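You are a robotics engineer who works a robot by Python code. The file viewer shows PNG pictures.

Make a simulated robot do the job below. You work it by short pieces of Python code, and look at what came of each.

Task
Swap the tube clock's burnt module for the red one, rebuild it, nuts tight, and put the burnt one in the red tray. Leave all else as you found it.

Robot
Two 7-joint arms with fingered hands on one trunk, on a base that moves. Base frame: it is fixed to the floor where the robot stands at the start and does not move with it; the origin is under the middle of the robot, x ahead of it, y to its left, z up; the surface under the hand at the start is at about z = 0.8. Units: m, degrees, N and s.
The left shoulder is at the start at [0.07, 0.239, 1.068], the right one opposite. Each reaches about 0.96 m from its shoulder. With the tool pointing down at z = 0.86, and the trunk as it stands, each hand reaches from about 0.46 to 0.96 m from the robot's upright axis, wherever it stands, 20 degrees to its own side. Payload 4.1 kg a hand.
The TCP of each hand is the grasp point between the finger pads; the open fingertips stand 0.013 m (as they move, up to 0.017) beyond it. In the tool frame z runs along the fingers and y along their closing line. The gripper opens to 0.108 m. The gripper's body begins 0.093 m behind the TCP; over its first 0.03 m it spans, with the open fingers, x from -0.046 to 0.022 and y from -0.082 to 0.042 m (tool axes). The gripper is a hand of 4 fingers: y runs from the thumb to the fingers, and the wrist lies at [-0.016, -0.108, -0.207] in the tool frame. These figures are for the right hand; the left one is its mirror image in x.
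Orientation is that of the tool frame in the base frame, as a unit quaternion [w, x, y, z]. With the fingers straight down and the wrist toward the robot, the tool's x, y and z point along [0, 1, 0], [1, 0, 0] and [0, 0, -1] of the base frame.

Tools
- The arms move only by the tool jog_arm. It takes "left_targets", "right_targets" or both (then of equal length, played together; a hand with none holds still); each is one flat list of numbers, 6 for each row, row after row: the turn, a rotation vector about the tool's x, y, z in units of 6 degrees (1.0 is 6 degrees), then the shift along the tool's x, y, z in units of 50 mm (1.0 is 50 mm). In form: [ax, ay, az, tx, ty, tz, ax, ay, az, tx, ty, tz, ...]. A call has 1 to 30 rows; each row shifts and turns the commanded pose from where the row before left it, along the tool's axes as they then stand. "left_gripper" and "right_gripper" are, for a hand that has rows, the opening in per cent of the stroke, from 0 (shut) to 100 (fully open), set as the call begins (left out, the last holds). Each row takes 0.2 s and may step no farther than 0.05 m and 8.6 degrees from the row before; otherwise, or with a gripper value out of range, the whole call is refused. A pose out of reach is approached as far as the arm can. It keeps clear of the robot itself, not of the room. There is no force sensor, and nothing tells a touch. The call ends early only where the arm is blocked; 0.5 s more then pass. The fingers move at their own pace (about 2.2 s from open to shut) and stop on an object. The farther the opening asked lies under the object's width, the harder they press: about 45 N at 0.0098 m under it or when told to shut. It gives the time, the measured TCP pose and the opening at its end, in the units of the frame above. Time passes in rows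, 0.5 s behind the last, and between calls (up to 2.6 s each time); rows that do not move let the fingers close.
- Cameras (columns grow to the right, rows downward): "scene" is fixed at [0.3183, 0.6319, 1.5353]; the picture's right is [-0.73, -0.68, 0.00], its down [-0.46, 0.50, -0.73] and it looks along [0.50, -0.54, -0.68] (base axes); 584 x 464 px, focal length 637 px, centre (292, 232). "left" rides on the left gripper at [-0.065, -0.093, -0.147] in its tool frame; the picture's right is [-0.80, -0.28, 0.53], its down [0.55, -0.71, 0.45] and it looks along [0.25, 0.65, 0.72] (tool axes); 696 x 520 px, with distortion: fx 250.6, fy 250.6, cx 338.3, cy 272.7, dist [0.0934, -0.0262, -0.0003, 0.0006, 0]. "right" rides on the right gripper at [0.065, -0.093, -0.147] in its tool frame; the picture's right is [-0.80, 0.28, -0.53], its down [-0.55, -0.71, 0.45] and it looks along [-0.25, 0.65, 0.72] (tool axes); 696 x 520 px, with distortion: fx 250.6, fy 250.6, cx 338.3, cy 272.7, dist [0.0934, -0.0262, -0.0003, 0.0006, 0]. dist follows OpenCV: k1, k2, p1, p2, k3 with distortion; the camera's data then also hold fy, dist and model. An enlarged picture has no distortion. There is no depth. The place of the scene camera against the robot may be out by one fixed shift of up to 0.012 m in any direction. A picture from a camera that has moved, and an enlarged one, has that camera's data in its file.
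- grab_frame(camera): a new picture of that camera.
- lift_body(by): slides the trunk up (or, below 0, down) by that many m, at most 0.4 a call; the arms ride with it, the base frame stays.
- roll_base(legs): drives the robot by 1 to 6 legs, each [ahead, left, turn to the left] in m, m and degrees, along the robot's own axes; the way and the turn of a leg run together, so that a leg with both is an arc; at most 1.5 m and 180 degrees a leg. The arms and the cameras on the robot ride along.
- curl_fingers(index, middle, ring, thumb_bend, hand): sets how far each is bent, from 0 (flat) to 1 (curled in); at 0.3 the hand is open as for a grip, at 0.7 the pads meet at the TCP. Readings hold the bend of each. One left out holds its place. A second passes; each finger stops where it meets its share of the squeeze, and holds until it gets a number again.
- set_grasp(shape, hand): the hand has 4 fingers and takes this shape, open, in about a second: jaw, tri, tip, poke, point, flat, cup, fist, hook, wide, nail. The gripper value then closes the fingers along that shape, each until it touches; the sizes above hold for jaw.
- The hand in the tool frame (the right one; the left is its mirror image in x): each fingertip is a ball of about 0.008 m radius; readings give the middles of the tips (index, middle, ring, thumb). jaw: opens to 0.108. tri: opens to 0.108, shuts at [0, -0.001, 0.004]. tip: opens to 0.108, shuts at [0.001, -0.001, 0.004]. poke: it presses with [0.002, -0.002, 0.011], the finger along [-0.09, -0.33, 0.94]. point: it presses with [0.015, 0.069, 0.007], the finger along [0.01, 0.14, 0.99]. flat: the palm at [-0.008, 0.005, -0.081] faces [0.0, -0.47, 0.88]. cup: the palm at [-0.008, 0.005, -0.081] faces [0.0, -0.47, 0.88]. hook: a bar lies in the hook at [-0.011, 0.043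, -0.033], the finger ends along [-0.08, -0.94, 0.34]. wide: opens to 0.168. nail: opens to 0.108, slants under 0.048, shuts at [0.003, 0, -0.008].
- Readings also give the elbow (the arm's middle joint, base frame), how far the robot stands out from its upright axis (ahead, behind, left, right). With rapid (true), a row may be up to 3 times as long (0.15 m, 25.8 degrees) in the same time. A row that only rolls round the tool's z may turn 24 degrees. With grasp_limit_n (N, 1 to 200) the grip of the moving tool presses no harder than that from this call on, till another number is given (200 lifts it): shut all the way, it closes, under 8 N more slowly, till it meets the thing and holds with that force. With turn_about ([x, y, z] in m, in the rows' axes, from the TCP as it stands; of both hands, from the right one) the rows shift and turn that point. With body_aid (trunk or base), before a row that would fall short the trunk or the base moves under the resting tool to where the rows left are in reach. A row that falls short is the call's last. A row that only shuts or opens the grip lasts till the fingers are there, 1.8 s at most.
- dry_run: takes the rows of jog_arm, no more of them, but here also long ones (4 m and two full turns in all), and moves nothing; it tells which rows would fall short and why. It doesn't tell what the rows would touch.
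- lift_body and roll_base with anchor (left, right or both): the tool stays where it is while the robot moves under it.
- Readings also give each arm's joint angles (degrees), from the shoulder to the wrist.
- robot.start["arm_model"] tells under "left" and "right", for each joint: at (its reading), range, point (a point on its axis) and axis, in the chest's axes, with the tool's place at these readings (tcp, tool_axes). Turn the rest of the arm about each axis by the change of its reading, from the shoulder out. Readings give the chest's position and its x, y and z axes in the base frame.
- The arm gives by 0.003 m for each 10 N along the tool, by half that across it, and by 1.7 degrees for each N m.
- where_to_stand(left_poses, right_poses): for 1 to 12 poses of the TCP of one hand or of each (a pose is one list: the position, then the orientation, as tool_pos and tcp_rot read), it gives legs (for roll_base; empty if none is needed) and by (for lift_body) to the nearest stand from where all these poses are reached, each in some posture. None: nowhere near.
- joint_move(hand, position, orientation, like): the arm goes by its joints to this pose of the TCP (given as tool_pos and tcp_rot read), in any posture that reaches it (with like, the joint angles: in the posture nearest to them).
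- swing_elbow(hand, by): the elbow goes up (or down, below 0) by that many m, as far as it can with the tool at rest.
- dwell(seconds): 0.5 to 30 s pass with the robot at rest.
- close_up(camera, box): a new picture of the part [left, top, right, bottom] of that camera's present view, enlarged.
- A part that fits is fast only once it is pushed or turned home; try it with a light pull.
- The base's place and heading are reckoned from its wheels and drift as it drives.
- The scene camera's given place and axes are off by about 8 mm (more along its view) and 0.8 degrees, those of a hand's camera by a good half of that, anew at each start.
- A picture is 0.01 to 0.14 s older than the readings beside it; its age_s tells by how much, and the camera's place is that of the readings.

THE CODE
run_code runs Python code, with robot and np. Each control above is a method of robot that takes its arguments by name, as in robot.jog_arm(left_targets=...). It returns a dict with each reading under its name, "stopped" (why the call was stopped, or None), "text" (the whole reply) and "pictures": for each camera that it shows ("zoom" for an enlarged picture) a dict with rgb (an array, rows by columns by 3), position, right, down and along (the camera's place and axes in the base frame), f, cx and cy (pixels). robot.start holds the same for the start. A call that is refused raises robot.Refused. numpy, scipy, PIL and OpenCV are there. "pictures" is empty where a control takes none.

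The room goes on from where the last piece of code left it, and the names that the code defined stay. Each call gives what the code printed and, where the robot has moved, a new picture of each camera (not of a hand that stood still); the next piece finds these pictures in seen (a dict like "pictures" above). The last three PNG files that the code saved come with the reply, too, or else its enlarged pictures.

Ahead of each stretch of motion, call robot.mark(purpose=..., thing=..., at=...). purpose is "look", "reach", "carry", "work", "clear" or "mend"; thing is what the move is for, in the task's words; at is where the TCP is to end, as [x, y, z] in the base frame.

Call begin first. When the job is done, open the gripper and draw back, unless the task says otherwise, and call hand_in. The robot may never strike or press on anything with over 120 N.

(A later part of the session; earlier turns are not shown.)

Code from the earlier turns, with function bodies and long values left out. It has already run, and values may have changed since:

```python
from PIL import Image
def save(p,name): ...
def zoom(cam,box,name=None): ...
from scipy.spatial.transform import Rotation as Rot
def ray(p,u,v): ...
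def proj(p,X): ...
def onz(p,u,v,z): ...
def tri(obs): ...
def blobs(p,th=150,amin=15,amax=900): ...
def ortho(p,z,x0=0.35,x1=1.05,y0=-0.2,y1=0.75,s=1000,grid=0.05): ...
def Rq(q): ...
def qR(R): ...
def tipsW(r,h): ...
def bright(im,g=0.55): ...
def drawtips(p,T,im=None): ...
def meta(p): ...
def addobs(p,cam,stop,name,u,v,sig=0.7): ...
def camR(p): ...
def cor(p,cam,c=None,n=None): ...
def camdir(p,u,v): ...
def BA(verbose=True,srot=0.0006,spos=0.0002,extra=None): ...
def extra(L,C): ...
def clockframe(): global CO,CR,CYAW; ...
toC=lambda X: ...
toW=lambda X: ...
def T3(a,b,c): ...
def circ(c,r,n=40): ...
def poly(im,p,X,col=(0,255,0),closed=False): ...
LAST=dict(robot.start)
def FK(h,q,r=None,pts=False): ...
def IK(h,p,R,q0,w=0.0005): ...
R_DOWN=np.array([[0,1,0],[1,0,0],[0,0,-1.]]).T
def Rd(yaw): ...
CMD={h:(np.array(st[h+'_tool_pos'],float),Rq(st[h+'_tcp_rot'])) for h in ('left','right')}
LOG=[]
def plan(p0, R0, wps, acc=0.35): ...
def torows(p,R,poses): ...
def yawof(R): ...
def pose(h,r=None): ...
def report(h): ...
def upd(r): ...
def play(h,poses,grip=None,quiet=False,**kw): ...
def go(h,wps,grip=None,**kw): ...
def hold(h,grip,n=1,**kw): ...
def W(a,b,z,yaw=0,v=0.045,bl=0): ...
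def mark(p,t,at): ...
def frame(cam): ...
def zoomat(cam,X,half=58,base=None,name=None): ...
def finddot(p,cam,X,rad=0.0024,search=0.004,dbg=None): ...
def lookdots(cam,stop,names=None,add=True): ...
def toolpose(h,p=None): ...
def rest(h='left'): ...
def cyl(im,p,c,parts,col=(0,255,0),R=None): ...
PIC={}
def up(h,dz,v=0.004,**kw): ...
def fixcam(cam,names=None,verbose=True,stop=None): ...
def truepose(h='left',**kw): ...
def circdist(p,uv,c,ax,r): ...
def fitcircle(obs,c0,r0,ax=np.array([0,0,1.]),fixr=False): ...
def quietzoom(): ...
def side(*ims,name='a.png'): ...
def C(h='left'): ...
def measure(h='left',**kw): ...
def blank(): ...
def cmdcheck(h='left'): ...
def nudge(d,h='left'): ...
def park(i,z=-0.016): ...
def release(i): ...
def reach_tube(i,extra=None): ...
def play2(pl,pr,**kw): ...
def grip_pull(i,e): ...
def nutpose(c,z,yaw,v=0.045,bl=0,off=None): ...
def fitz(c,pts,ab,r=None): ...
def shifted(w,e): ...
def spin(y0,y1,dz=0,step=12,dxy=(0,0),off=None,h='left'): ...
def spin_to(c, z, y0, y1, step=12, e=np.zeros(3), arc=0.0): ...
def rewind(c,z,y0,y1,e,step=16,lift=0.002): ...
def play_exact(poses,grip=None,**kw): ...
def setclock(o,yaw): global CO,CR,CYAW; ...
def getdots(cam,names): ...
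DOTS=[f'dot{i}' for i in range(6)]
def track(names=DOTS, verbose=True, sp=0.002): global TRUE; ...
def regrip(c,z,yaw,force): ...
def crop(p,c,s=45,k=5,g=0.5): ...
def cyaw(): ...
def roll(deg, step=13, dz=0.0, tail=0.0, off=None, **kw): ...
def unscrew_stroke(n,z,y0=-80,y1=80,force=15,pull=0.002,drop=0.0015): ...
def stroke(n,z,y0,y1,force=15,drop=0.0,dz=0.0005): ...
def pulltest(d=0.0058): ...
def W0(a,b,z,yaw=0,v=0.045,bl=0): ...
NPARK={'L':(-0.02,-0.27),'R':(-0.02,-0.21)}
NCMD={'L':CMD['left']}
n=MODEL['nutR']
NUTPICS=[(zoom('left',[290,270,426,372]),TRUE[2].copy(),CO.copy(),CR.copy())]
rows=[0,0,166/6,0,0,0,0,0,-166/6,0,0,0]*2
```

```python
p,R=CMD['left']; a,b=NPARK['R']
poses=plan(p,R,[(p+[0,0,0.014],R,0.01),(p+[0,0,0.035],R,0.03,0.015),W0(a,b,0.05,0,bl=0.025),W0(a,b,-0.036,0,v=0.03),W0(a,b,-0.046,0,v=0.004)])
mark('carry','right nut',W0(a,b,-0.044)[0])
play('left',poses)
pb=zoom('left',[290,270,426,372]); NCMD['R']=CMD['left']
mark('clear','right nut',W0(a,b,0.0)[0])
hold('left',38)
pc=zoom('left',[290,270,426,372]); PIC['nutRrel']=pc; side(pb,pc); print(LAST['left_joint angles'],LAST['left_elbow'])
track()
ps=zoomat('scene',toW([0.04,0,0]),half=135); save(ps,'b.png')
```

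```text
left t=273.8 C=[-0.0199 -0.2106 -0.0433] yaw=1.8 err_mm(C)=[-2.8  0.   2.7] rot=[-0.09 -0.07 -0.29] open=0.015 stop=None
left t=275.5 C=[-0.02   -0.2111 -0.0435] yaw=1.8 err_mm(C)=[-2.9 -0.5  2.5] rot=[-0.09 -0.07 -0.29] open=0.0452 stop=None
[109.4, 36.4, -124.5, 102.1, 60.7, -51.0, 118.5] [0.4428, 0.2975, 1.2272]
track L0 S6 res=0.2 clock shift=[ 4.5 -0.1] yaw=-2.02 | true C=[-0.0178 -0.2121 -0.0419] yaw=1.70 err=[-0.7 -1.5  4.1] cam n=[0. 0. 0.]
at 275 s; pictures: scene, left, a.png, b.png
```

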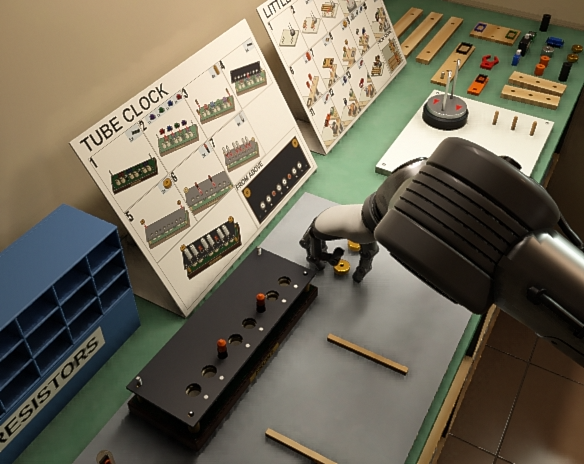

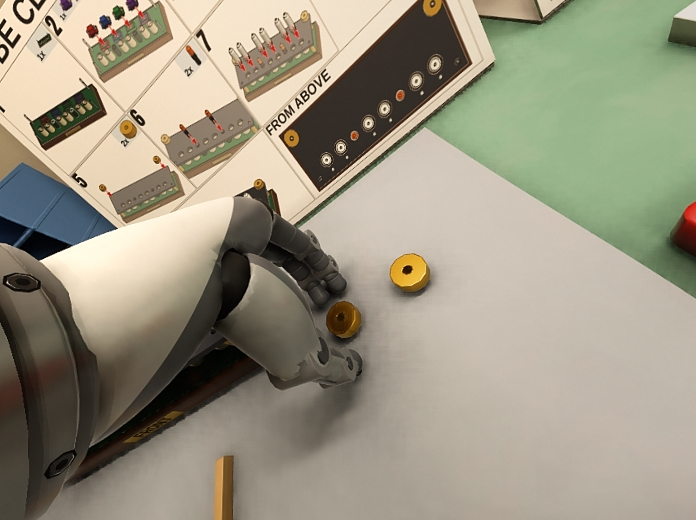

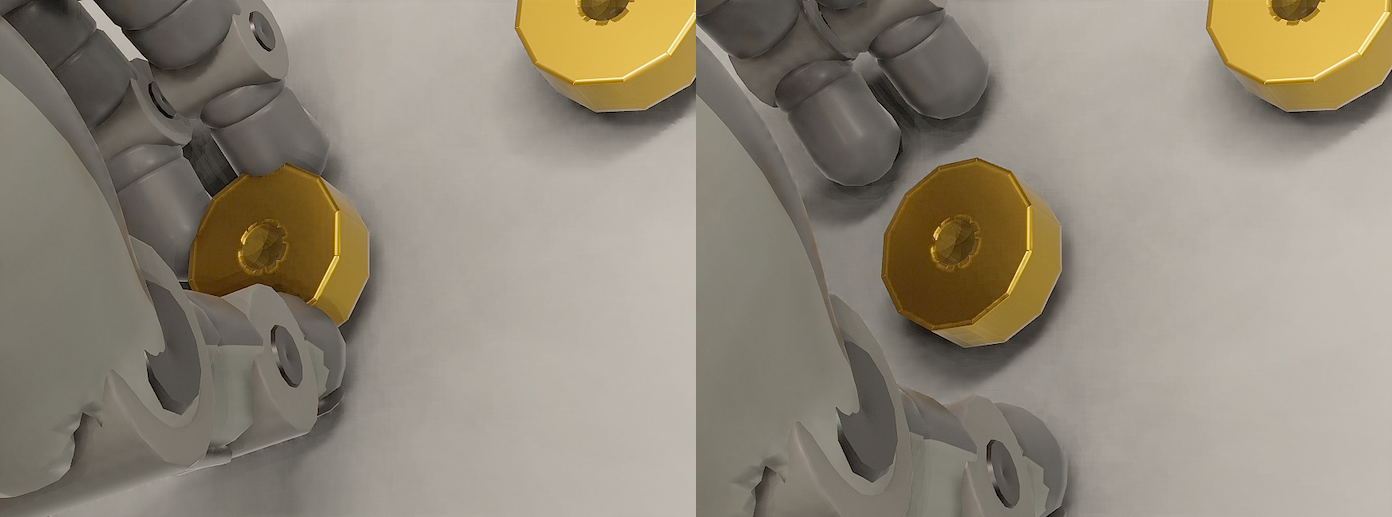

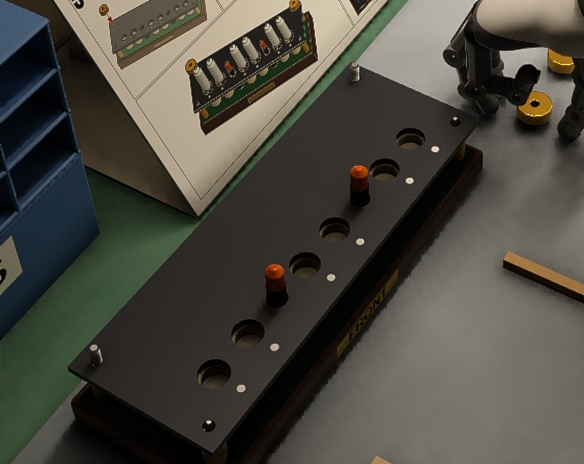

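```python
cs=cor(ps,'scene')
for nm,uv in (('BL',(68,368)),('BR',(359,66)),('FR',(477,118)),('FL',(215,449))): print(nm,toC(onz(cs,*uv,CO[2]-0.0006)))
p,R=CMD['left']; PA=0.0405; PB=-0.008
poses=plan(p,R,[(p+[0,0,0.11],R,0.04,0.04),W(PA,PB,0.075)])
t=robot.dry_run(left_targets=torows(*CMD['left'],poses))['text']; print(len(poses),t); assert 'every row' in t
mark('reach','top plate',toW([PA,PB,0]))
play('left',poses)
r=upd(robot.set_grasp(shape='wide',hand='left')); print(r['left_fingertips'],r['left_opening'],r['left_bend'],r['left_joint angles'],r['left_elbow'])
e=track(names=DOTS+['nutL','nutR'])
```

```text
BL [ 0.0918  0.1461 -0.0006]
BR [ 0.0855 -0.145  -0.0006]
FR [-0.0094 -0.145  -0.0006]
FL [-0.0104  0.1431 -0.0006]
9 every row is in reach
left fingertips at the last pose, as now bent (base frame): [[0.769, 0.283, 0.937], [0.762, 0.3, 0.938], [0.723, 0.31, 1.002], [0.705, 0.282, 0.939]]
left t=278.3 C=[ 0.0401 -0.0092  0.076 ] yaw=0.3 err_mm(C)=[-0.4 -1.2  1. ] rot=[ 0.16 -0.02  0.27] open=0.0417 stop=None
[[-0.0088, 0.0897, -0.0179], [0.0084, 0.086, -0.0147], [0.0287, 0.0861, -0.0184], [0.0099, -0.0862, -0.0129]] 0.1563 [0.13, 0.17, 0.15, 0.0] [113.3, 64.7, -121.5, 105.0, 70.2, -47.9, 85.6] [0.3535, 0.4539, 1.2663]
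track L6 S7 res=12.2 clock shift=[ 4.5 -0. ] yaw=-1.94 | true C=[ 0.041  -0.0097  0.0769] yaw=0.08 err=[ 0.5 -1.6  1.9] cam n=[ 0.2 -0.3 -0. ]
at 279 s; pictures: scene, left, 1139_zoom.png, 1140_zoom.png, 1141_zoom.png
```

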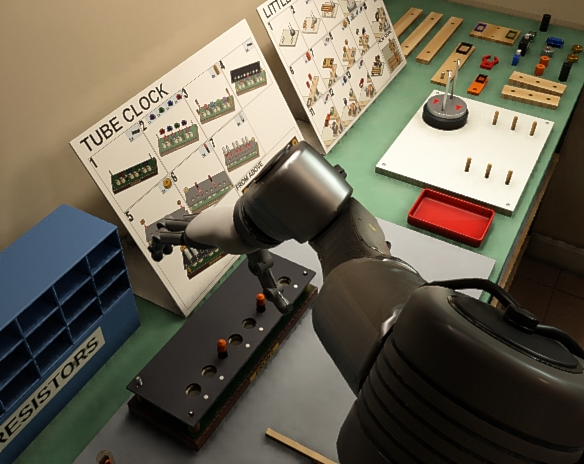

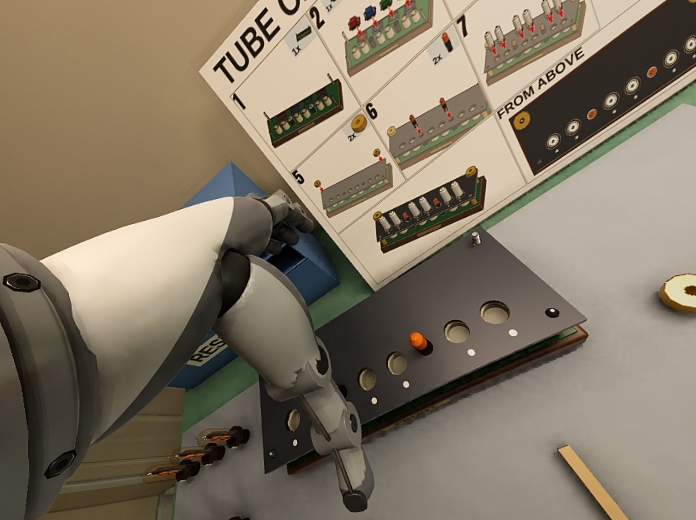

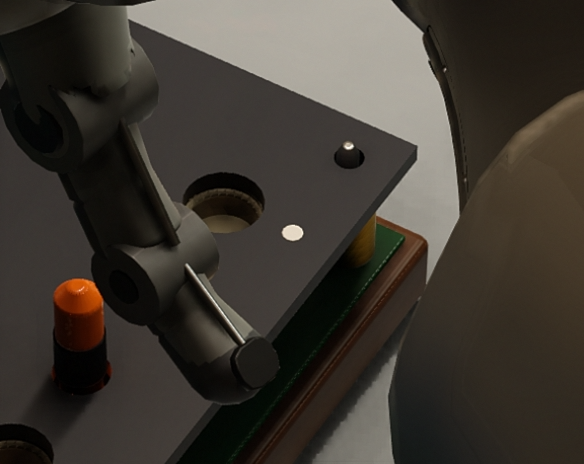

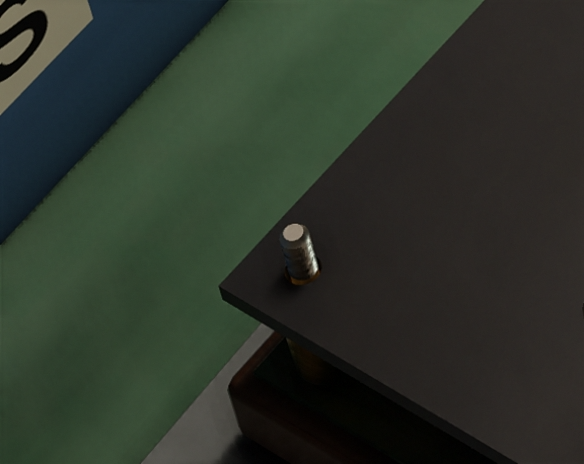

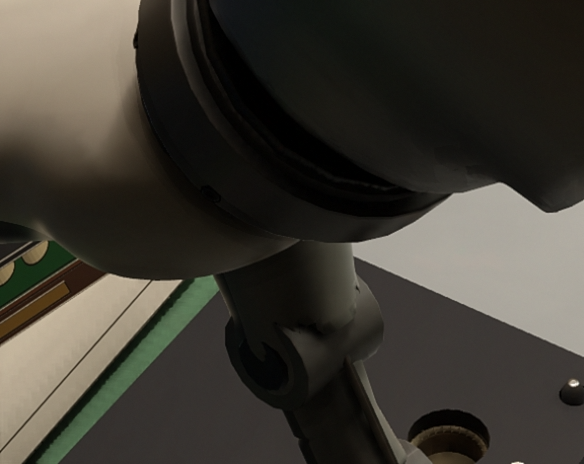

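```python
go('left',[W(PA-0.0003,PB+0.001,0.012,v=0.02)],grip=72,grasp_limit_n=20)
print(LAST['left_fingertips'],LAST['left_bend']); e=track()
T=TRUE[0]+np.array(LAST['left_fingertips'])@TRUE[1].T; print(toC(T))
side(frame('left'))
```

```text
left t=280.7 C=[ 0.0385 -0.0082  0.0123] yaw=0.2 err_mm(C)=[-1.7 -1.2  0.3] rot=[0.   0.   0.19] open=0.1228 stop=None
[[-0.0079, 0.0648, 0.0005], [0.0101, 0.0675, -0.0001], [0.0274, 0.0684, -0.0024], [0.0081, -0.0697, -0.0025]] [0.29, 0.28, 0.26, 0.06]
track L5 S5 res=0.2 clock shift=[ 4.5 -0.1] yaw=-2.00 | true C=[ 0.0396 -0.0085  0.0134] yaw=0.09 err=[-0.6 -1.6  1.4] cam n=[-0.7 -0.6 -1.2]
[[ 0.1044 -0.0163  0.0129]
 [ 0.1071  0.0017  0.0135]
 [ 0.108   0.019   0.0159]
 [-0.0301 -0.0005  0.0159]]
at 281 s; pictures: scene, left, a.png
```

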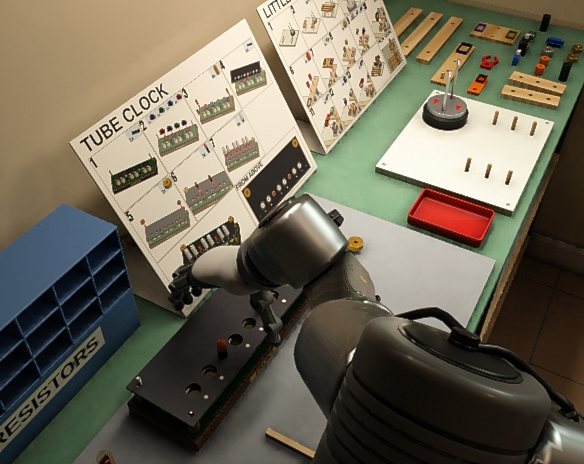

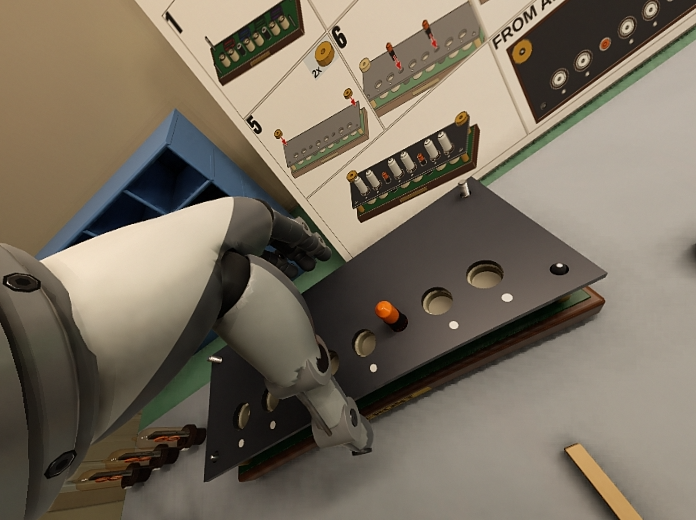

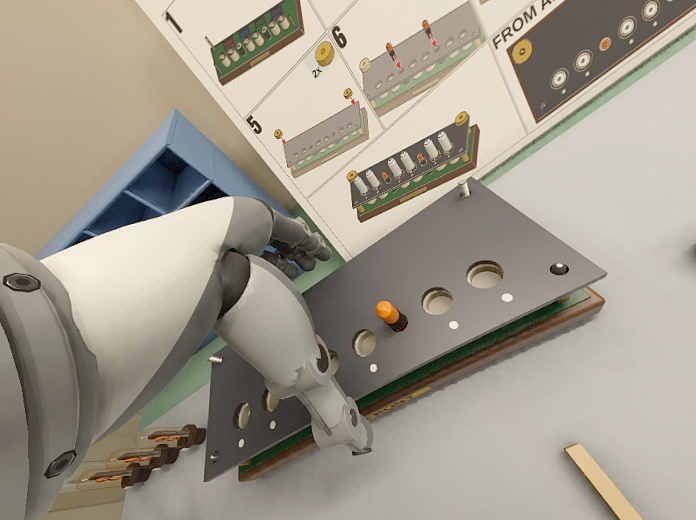

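```python
go('left',[W(0.0415-e[0],-0.008-e[1],-0.0003-0.0017,v=0.006)])
e=track(); print(LAST['left_fingertips'])
mark('work','top plate',toW([PA,PB,0.045]))
hold('left',0,grasp_limit_n=22)
print(LAST['left_fingertips'],LAST['left_bend']); e=track()
T=TRUE[0]+np.array(LAST['left_fingertips'])@TRUE[1].T; print(toC(T))
pa=zoom('left',[280,200,416,302]); pb=zoom('left',[290,370,426,472]); side(pa,pb)
side(zoomat('right',T[3],half=40),name='b.png'); save(zoomat('scene',T[1],half=40),'c.png')
```

```text
left t=281.8 C=[ 0.0428 -0.0085 -0.0022] yaw=0.2 err_mm(C)=[ 0.7 -2.  -0.2] rot=[ 0.16 -0.02  0.24] open=0.1195 stop=None
track L5 S4 res=0.5 clock shift=[ 4.6 -0.1] yaw=-1.97 | true C=[ 0.0431 -0.0086 -0.0007] yaw=0.07 err=[ 1.1 -2.2  1.3] cam n=[-1.1  0.3 -0. ]
[[-0.0086, 0.0673, 0.0008], [0.0097, 0.0679, 0.0009], [0.0274, 0.0684, -0.0024], [0.0084, -0.0669, -0.0017]]
left t=283.5 C=[ 0.042  -0.0068 -0.0007] yaw=0.1 err_mm(C)=[-0.  -0.3  1.3] rot=[0.11 0.23 0.08] open=0.0994 stop=None
[[-0.0077, 0.0543, 0.0051], [0.0102, 0.0562, 0.0035], [0.0265, 0.0553, 0.0004], [0.0064, -0.0605, 0.0018]] [0.34, 0.35, 0.35, 0.32]
track L5 S4 res=0.6 clock shift=[ 4.9 -0.4] yaw=-1.81 | true C=[ 0.0428 -0.0081 -0.0001] yaw=0.01 err=[ 1.2 -1.8  1.9] cam n=[ 0.3  0.1 -0.1]
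[[ 0.0971 -0.0158 -0.0054]
 [ 0.099   0.0021 -0.0038]
 [ 0.0981  0.0184 -0.0007]
 [-0.0177 -0.0017 -0.0017]]
at 283 s; pictures: scene, left, a.png, b.png, c.png
```

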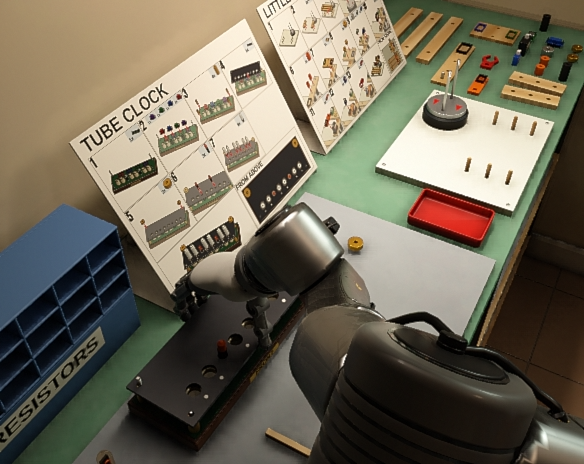

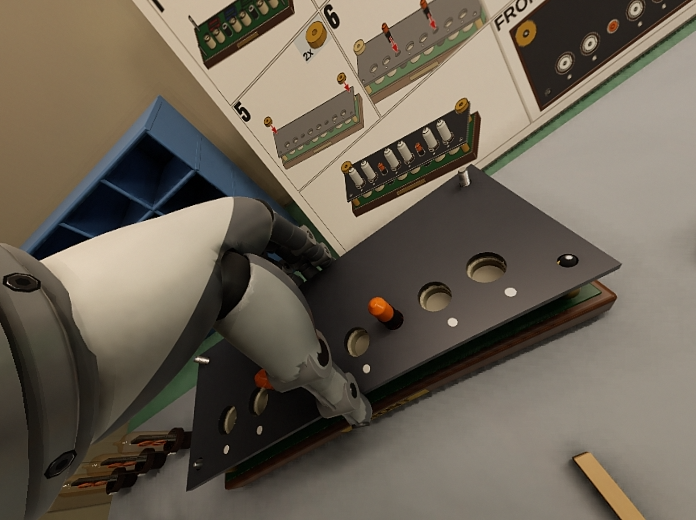

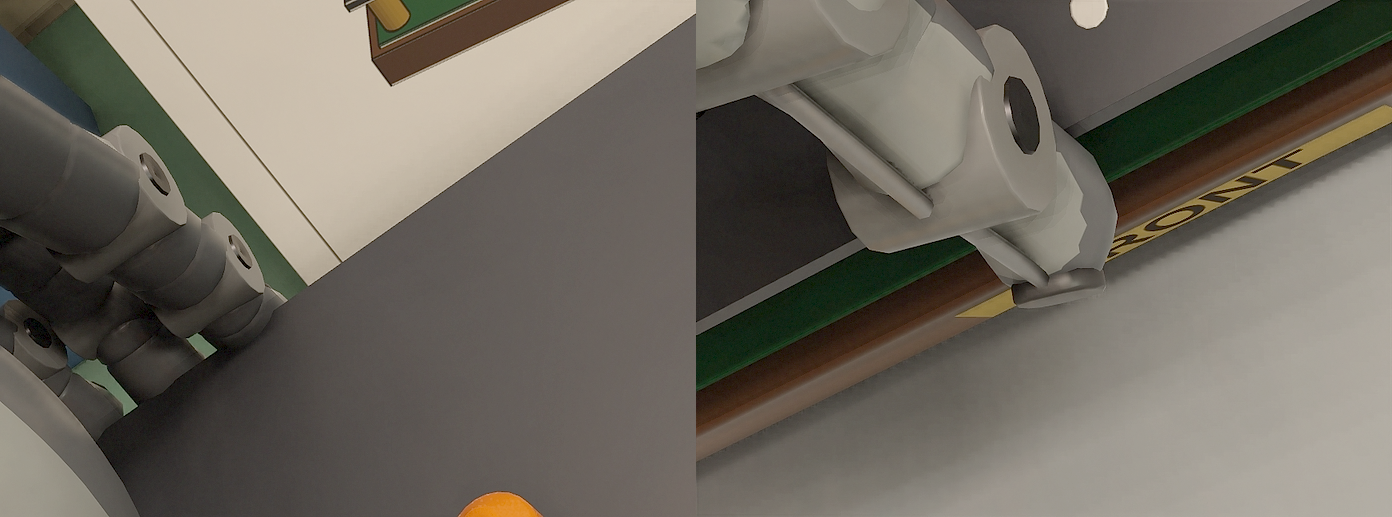

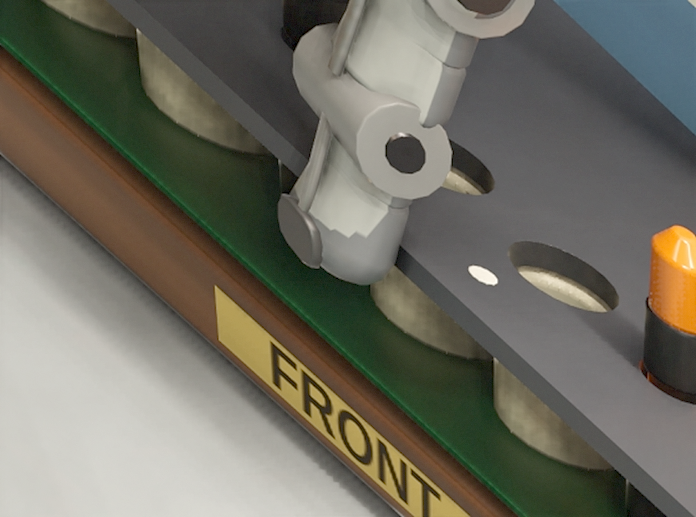

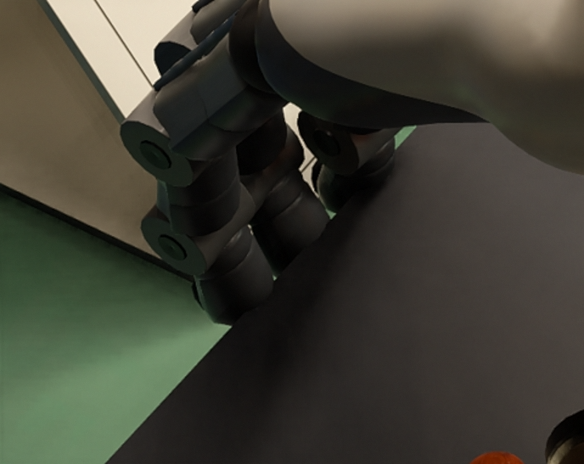

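```python
PLG={'cmd':CMD['left'],'true':TRUE,'CO':CO.copy(),'CR':CR.copy(),'yaw':CYAW}
# plate pose in the tool frame at the grip
PT=(TRUE[1].T@(CO-TRUE[0]),TRUE[1].T@CR); print(PT)
PIC['plate0']=frame('left')
BX={'lampR':[340,275,456,362],'right':[450,160,640,302],'left':[170,345,370,495]}
def shots(): return {k:zoom('left',b) for k,b in BX.items()}
sh0=shots()
up('left',0.009,v=0.003); print(LAST['left_fingertips'])
sh1=shots()
for k,nm in zip(BX,'abc'): side(sh0[k],sh1[k],name=nm+'.png')
```

```text
(array([ 0.0081, -0.0428,  0.    ]), array([[-0.0001,  1.    ,  0.0015],
       [ 1.    ,  0.0001, -0.0035],
       [-0.0035,  0.0015, -1.    ]]))
left t=284.6 C=[ 0.0424 -0.0064  0.0114] yaw=-0.4 err_mm(C)=[ 0.8 -0.1  4.4] rot=[ 0.14  0.55 -0.17] open=0.0967 stop=None
[[-0.008, 0.0507, 0.0052], [0.0096, 0.0509, 0.0037], [0.0269, 0.0522, 0.0013], [0.0049, -0.0414, 0.0053]]
at 285 s; pictures: scene, left, a.png, b.png, c.png
```

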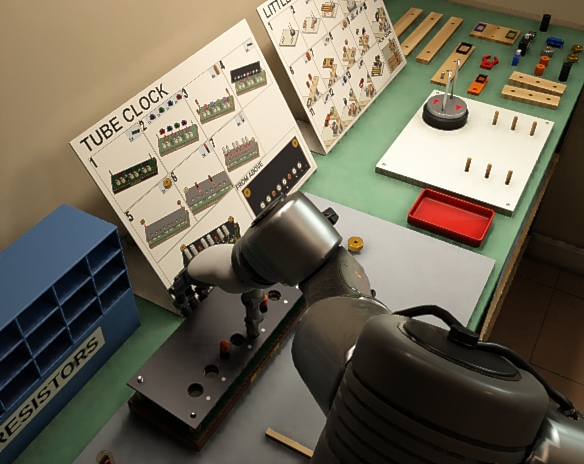

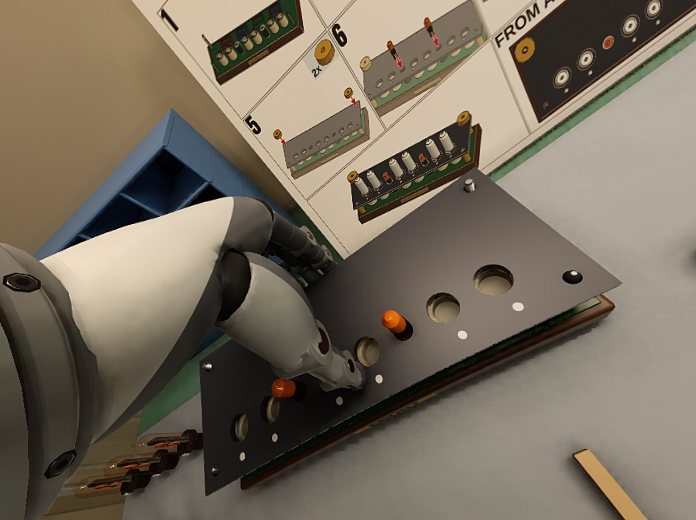

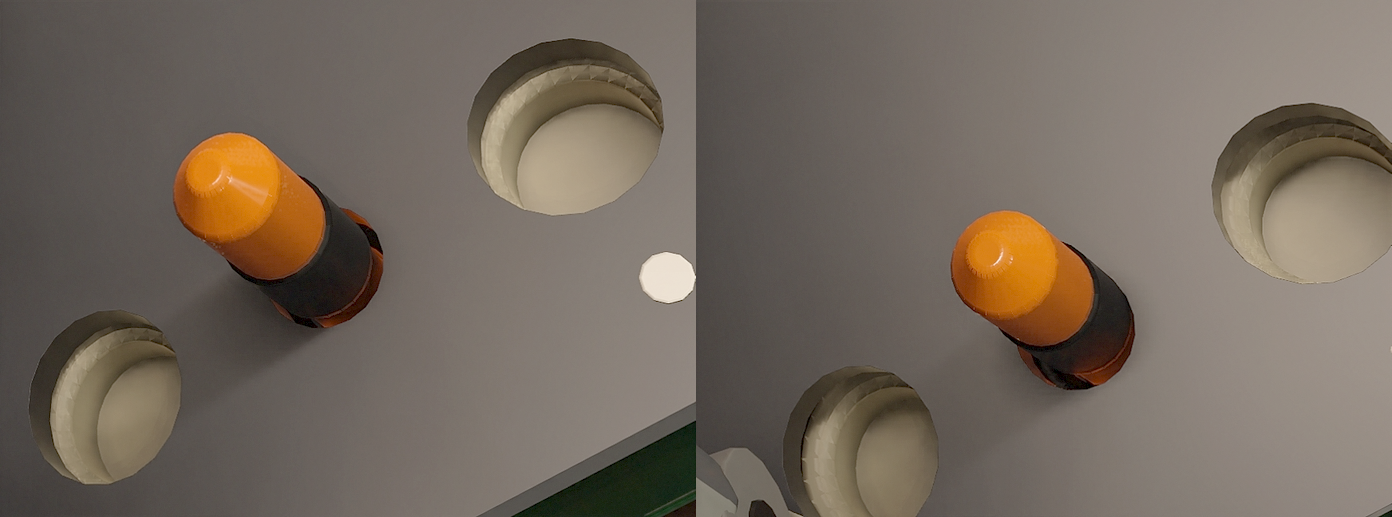

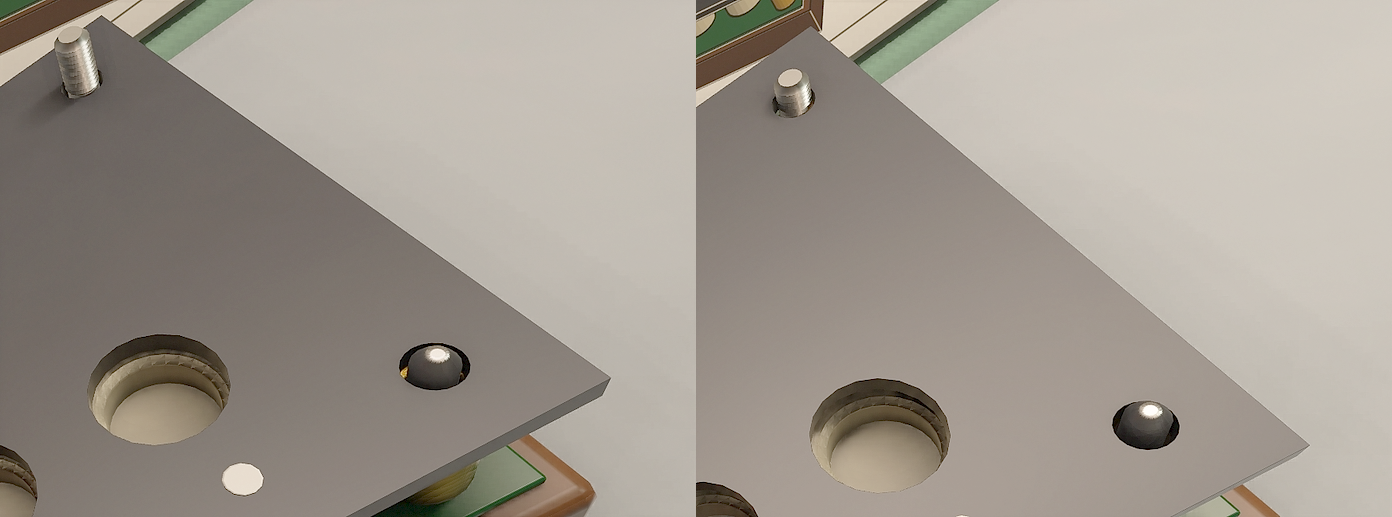

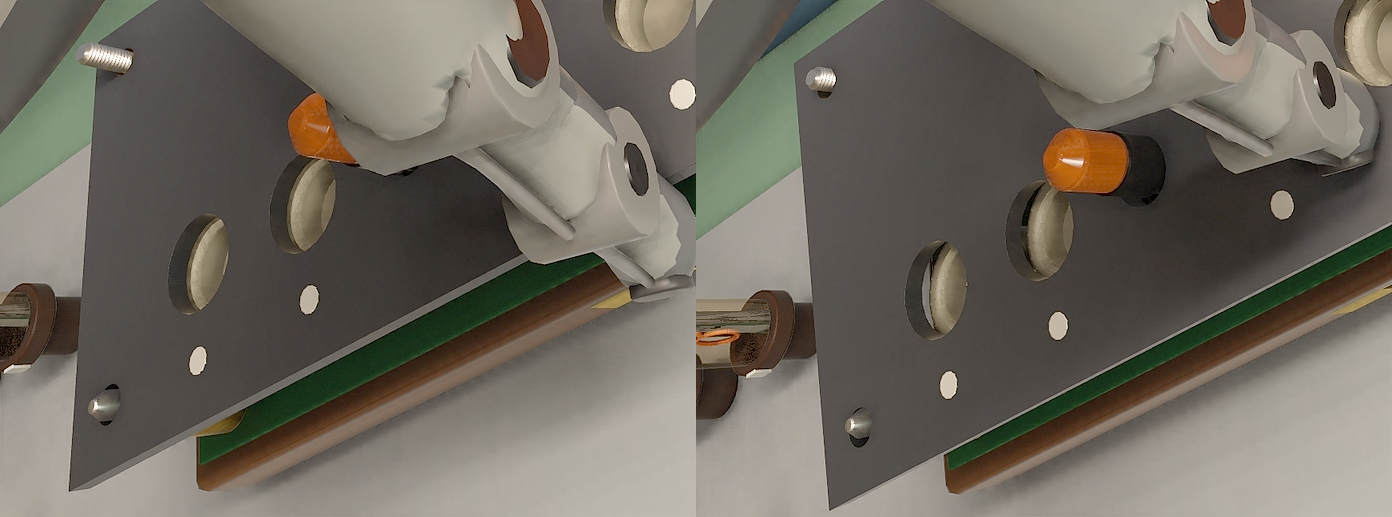

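```python
side(zoomat('right',toW([0.03,-0.04,-0.01]),half=75),name='a.png')
side(zoomat('scene',toW([0.05,0.05,0]),half=95),name='b.png')
side(zoom('left',[280,215,416,317]),zoom('left',[290,320,426,422]),name='c.png')
```

```text
at 285 s; pictures: a.png, b.png, c.png
```

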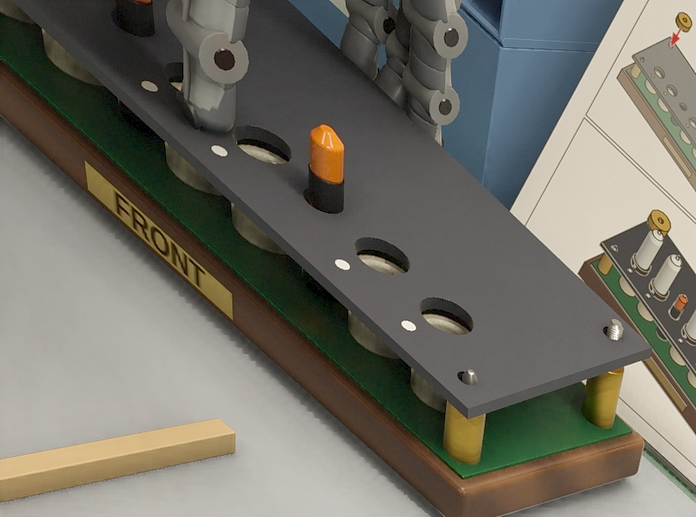

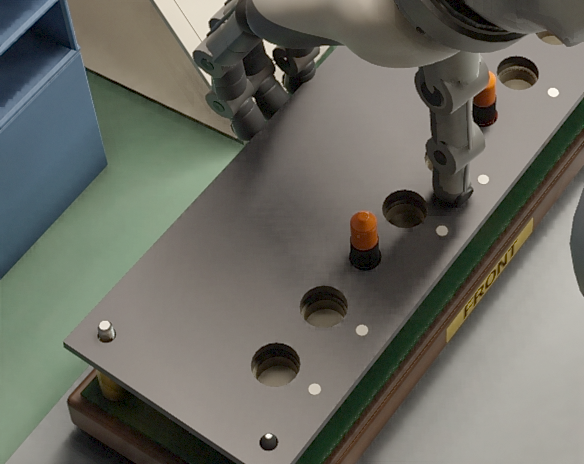

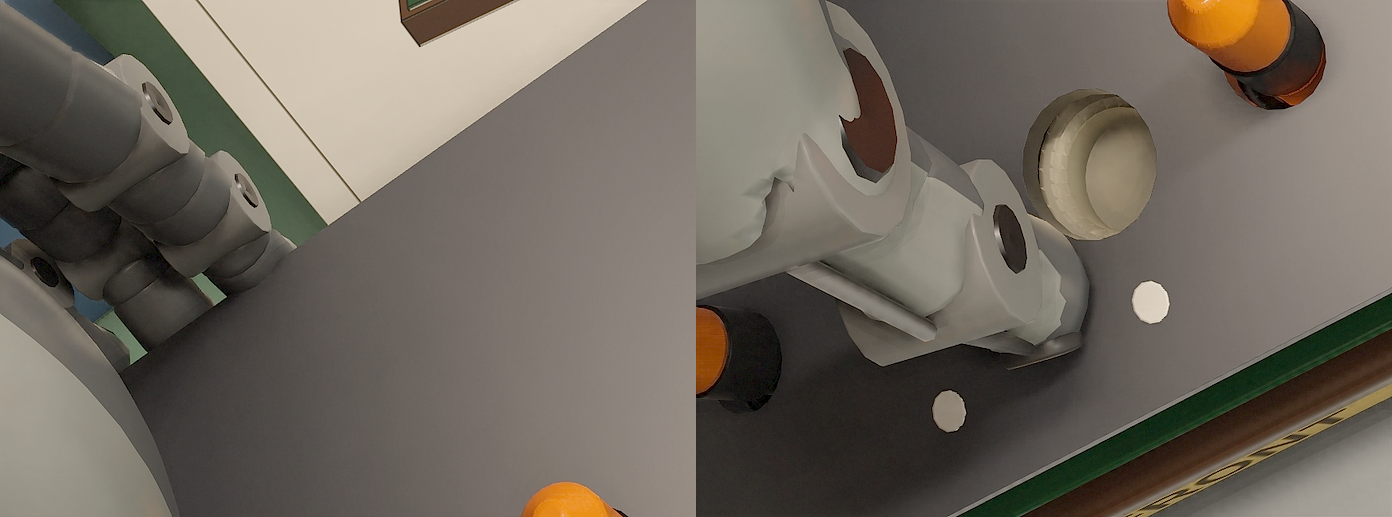

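```python
mark('mend','top plate',toW([PA,PB,-0.004]))
hold('left',73); print(LAST['left_fingertips'])
e=track(names=DOTS+['nutL','nutR'])
sh2=shots()
for k,nm in zip(BX,'ab'): side(sh0[k],sh2[k],name=nm+'.png')
side(zoomat('right',toW([0.03,-0.04,-0.01]),half=75),name='c.png')
```

```text
left t=285.8 C=[ 0.0408 -0.0072  0.0086] yaw=-0.5 err_mm(C)=[-0.9 -1.   1.6] rot=[ 0.34  0.13 -0.33] open=0.1237 stop=None
[[-0.0088, 0.0693, 0.0001], [0.0103, 0.0693, 0.0003], [0.0274, 0.0689, -0.0044], [0.0076, -0.0686, -0.0027]]
track L5 S5 res=2.9 clock shift=[3.4 0.3] yaw=-1.96 | true C=[ 0.0432 -0.0082  0.0077] yaw=-0.45 err=[-0.  -1.4  0.7] cam n=[1.3 0.7 0.9]
at 286 s; pictures: scene, left, a.png, b.png, c.png
```

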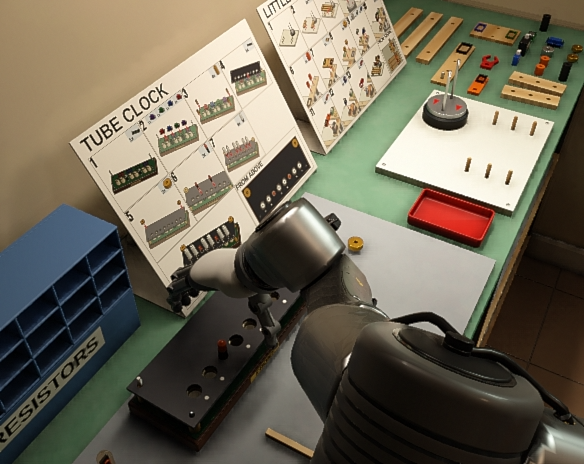

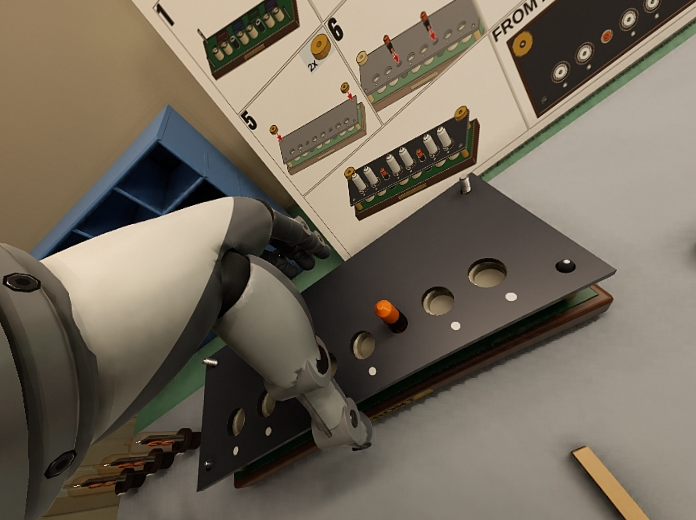

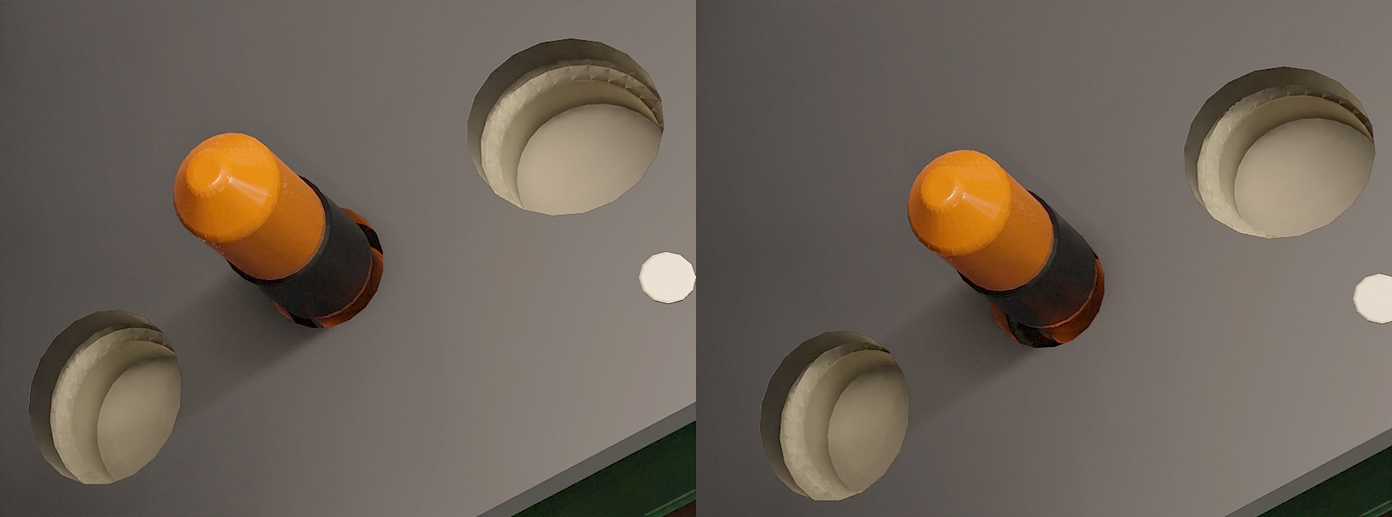

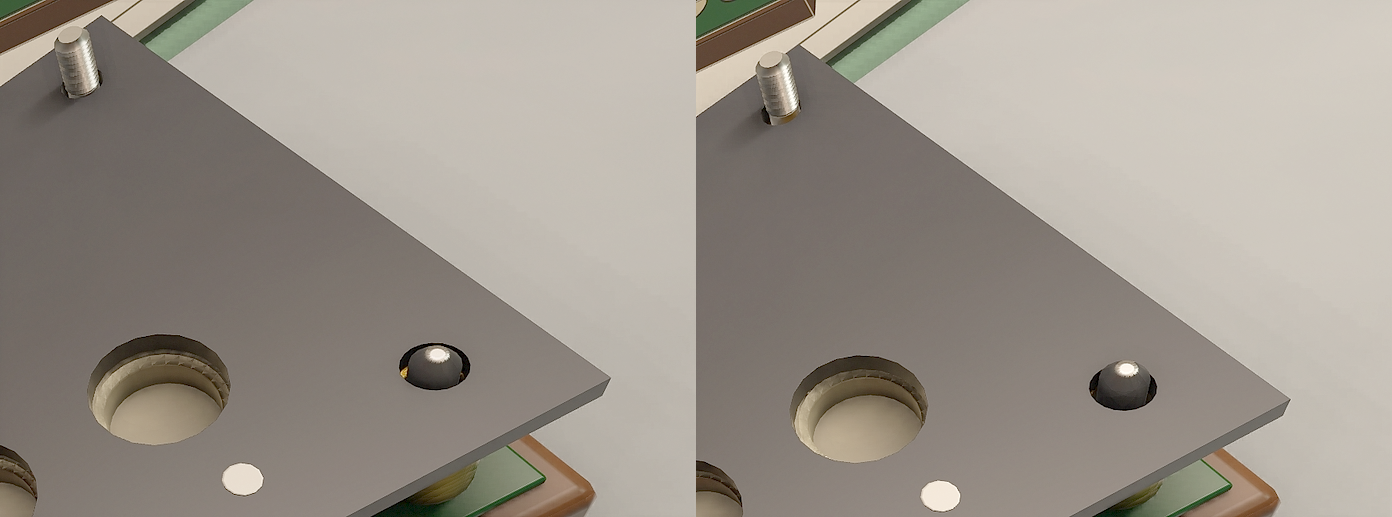

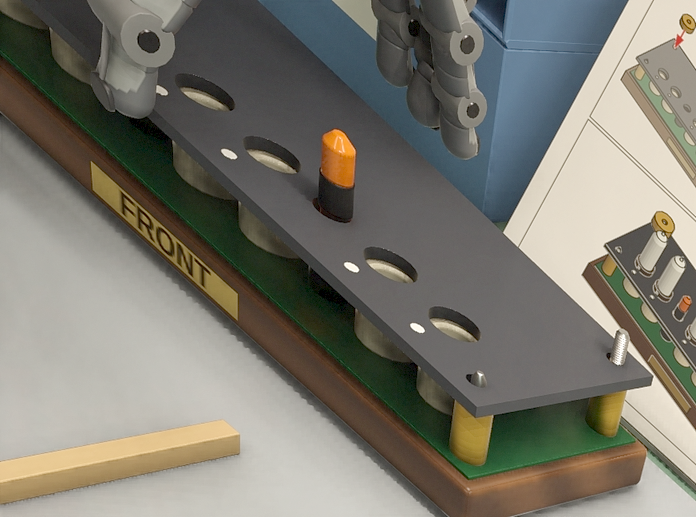

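```python
def Rp(yaw,pitch,base=None):
    B=CR if base is None else base
    return B@Rot.from_euler('z',yaw,degrees=True).as_matrix()@Rot.from_euler('y',pitch,degrees=True).as_matrix()@R_DOWN
PITCH=-1.8
go('left',[(toW([0.0415-e[0],-0.008-e[1]*0.8,-0.0042-0.0015]),Rp(0.15,PITCH),0.006)])
e=track(); T=TRUE[0]+np.array(LAST['left_fingertips'])@TRUE[1].T; print(toC(T))
hold('left',0,grasp_limit_n=22)
print(LAST['left_fingertips'],LAST['left_bend']); e=track()
T=TRUE[0]+np.array(LAST['left_fingertips'])@TRUE[1].T; print(toC(T))
pa=zoom('left',[280,200,416,302]); pb=zoom('left',[290,370,426,472]); side(pa,pb)
side(zoomat('right',toW([0.04,0,0]),half=60),name='b.png')
```

```text
left t=286.8 C=[ 0.0414 -0.0074 -0.0035] yaw=0.2 err_mm(C)=[-0.1 -0.5  2.2] rot=[-0.03  0.01  0.05] open=0.1235 stop=None
track L5 S4 res=0.4 clock shift=[3.4 0.4] yaw=-1.84 | true C=[ 0.0427 -0.0078 -0.0037] yaw=0.02 err=[ 1.2 -0.8  2. ] cam n=[-0.8 -0.3 -0.1]
[[ 0.112  -0.0166 -0.0017]
 [ 0.112   0.0025 -0.0019]
 [ 0.1129  0.0193  0.0025]
 [-0.0256  0.0005 -0.0047]]
left t=288.1 C=[ 0.0417 -0.0077 -0.0036] yaw=0.1 err_mm(C)=[ 0.2 -0.6  2.1] rot=[-0.03  0.01  0.05] open=0.0989 stop=None
[[-0.0081, 0.0573, 0.0041], [0.0097, 0.0562, 0.0046], [0.0277, 0.057, -0.0001], [0.0078, -0.0618, 0.0014]] [0.33, 0.34, 0.34, 0.33]
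track L5 S4 res=0.4 clock shift=[3.3 0.4] yaw=-1.89 | true C=[ 0.0433 -0.0078 -0.0039] yaw=0.04 err=[ 1.6 -0.8  1.8] cam n=[-0.6 -0.4 -0.1]
[[ 0.1007 -0.0159 -0.0062]
 [ 0.0996  0.0019 -0.0067]
 [ 0.1002  0.0199 -0.002 ]
 [-0.0185 -0.0001 -0.0072]]
at 288 s; pictures: scene, left, a.png, b.png
```

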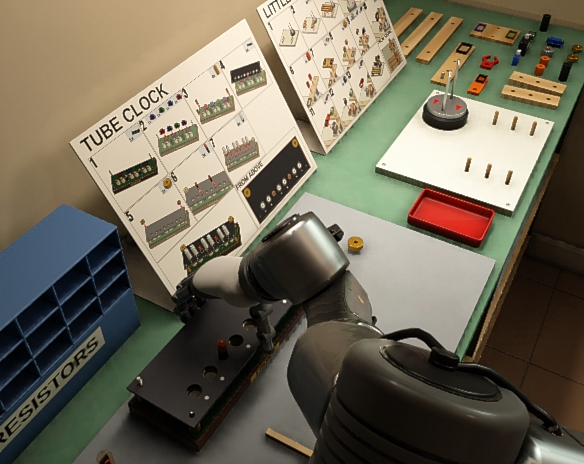

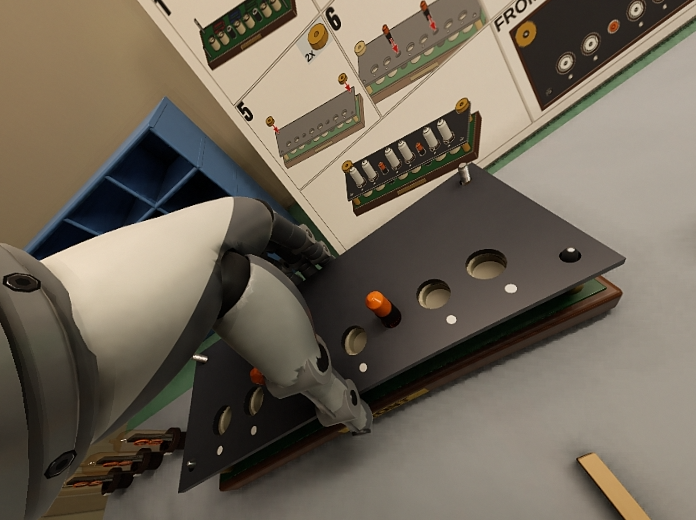

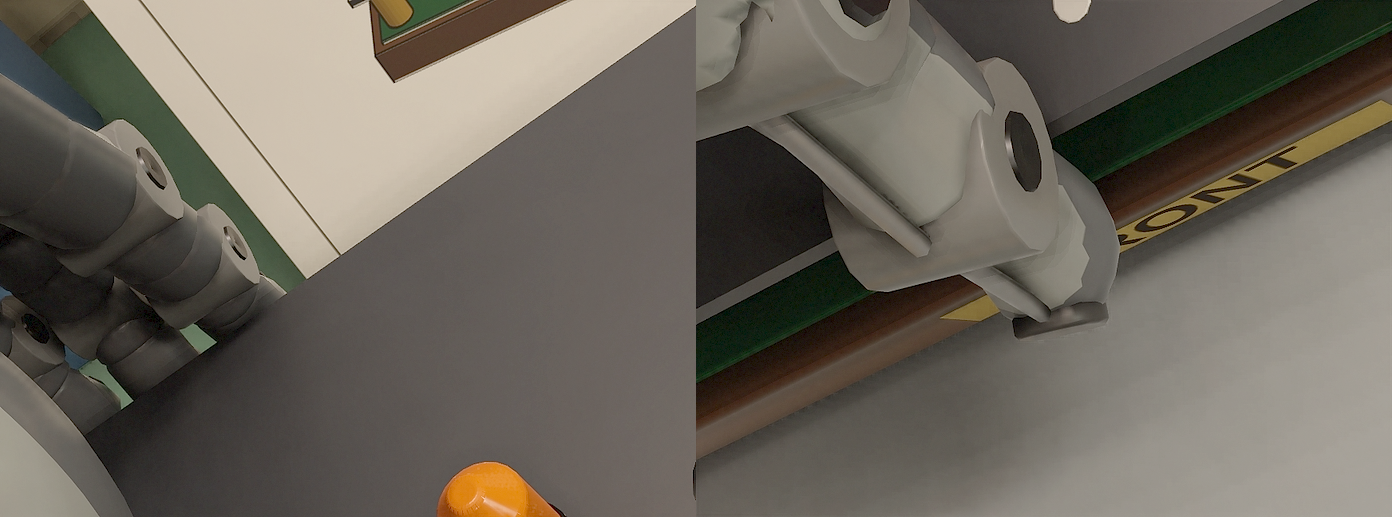

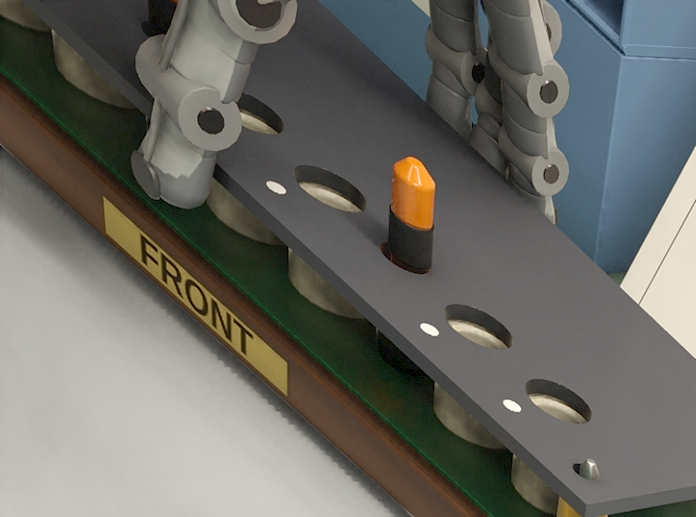

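```python
PLG={'cmd':CMD['left'],'true':TRUE,'CO':CO.copy(),'CR':CR.copy(),'yaw':CYAW}
PT=(TRUE[1].T@(CO-TRUE[0]),TRUE[1].T@CR)
mark('work','top plate',toW([PA,PB,0.045]))
sh0=shots()
play('left',[nudge([0.0002,0,0.002]),nudge([0.0005,0,0.005]),nudge([0.0006,0,0.007])]); print(LAST['left_fingertips'])
sh1=shots()
for k,nm in zip(BX,'abc'): side(sh0[k],sh1[k],name=nm+'.png')
```

```text
left t=289.2 C=[ 0.0427 -0.0077 -0.0009] yaw=0.1 err_mm(C)=[ 0.5 -0.7 -2.2] rot=[-0.03  0.01  0.05] open=0.1006 stop=None
[[-0.0092, 0.0544, 0.004], [0.0098, 0.0557, 0.0032], [0.0265, 0.0557, 0.0005], [0.0057, -0.0607, 0.0018]]
at 289 s; pictures: scene, left, a.png, b.png, c.png
```

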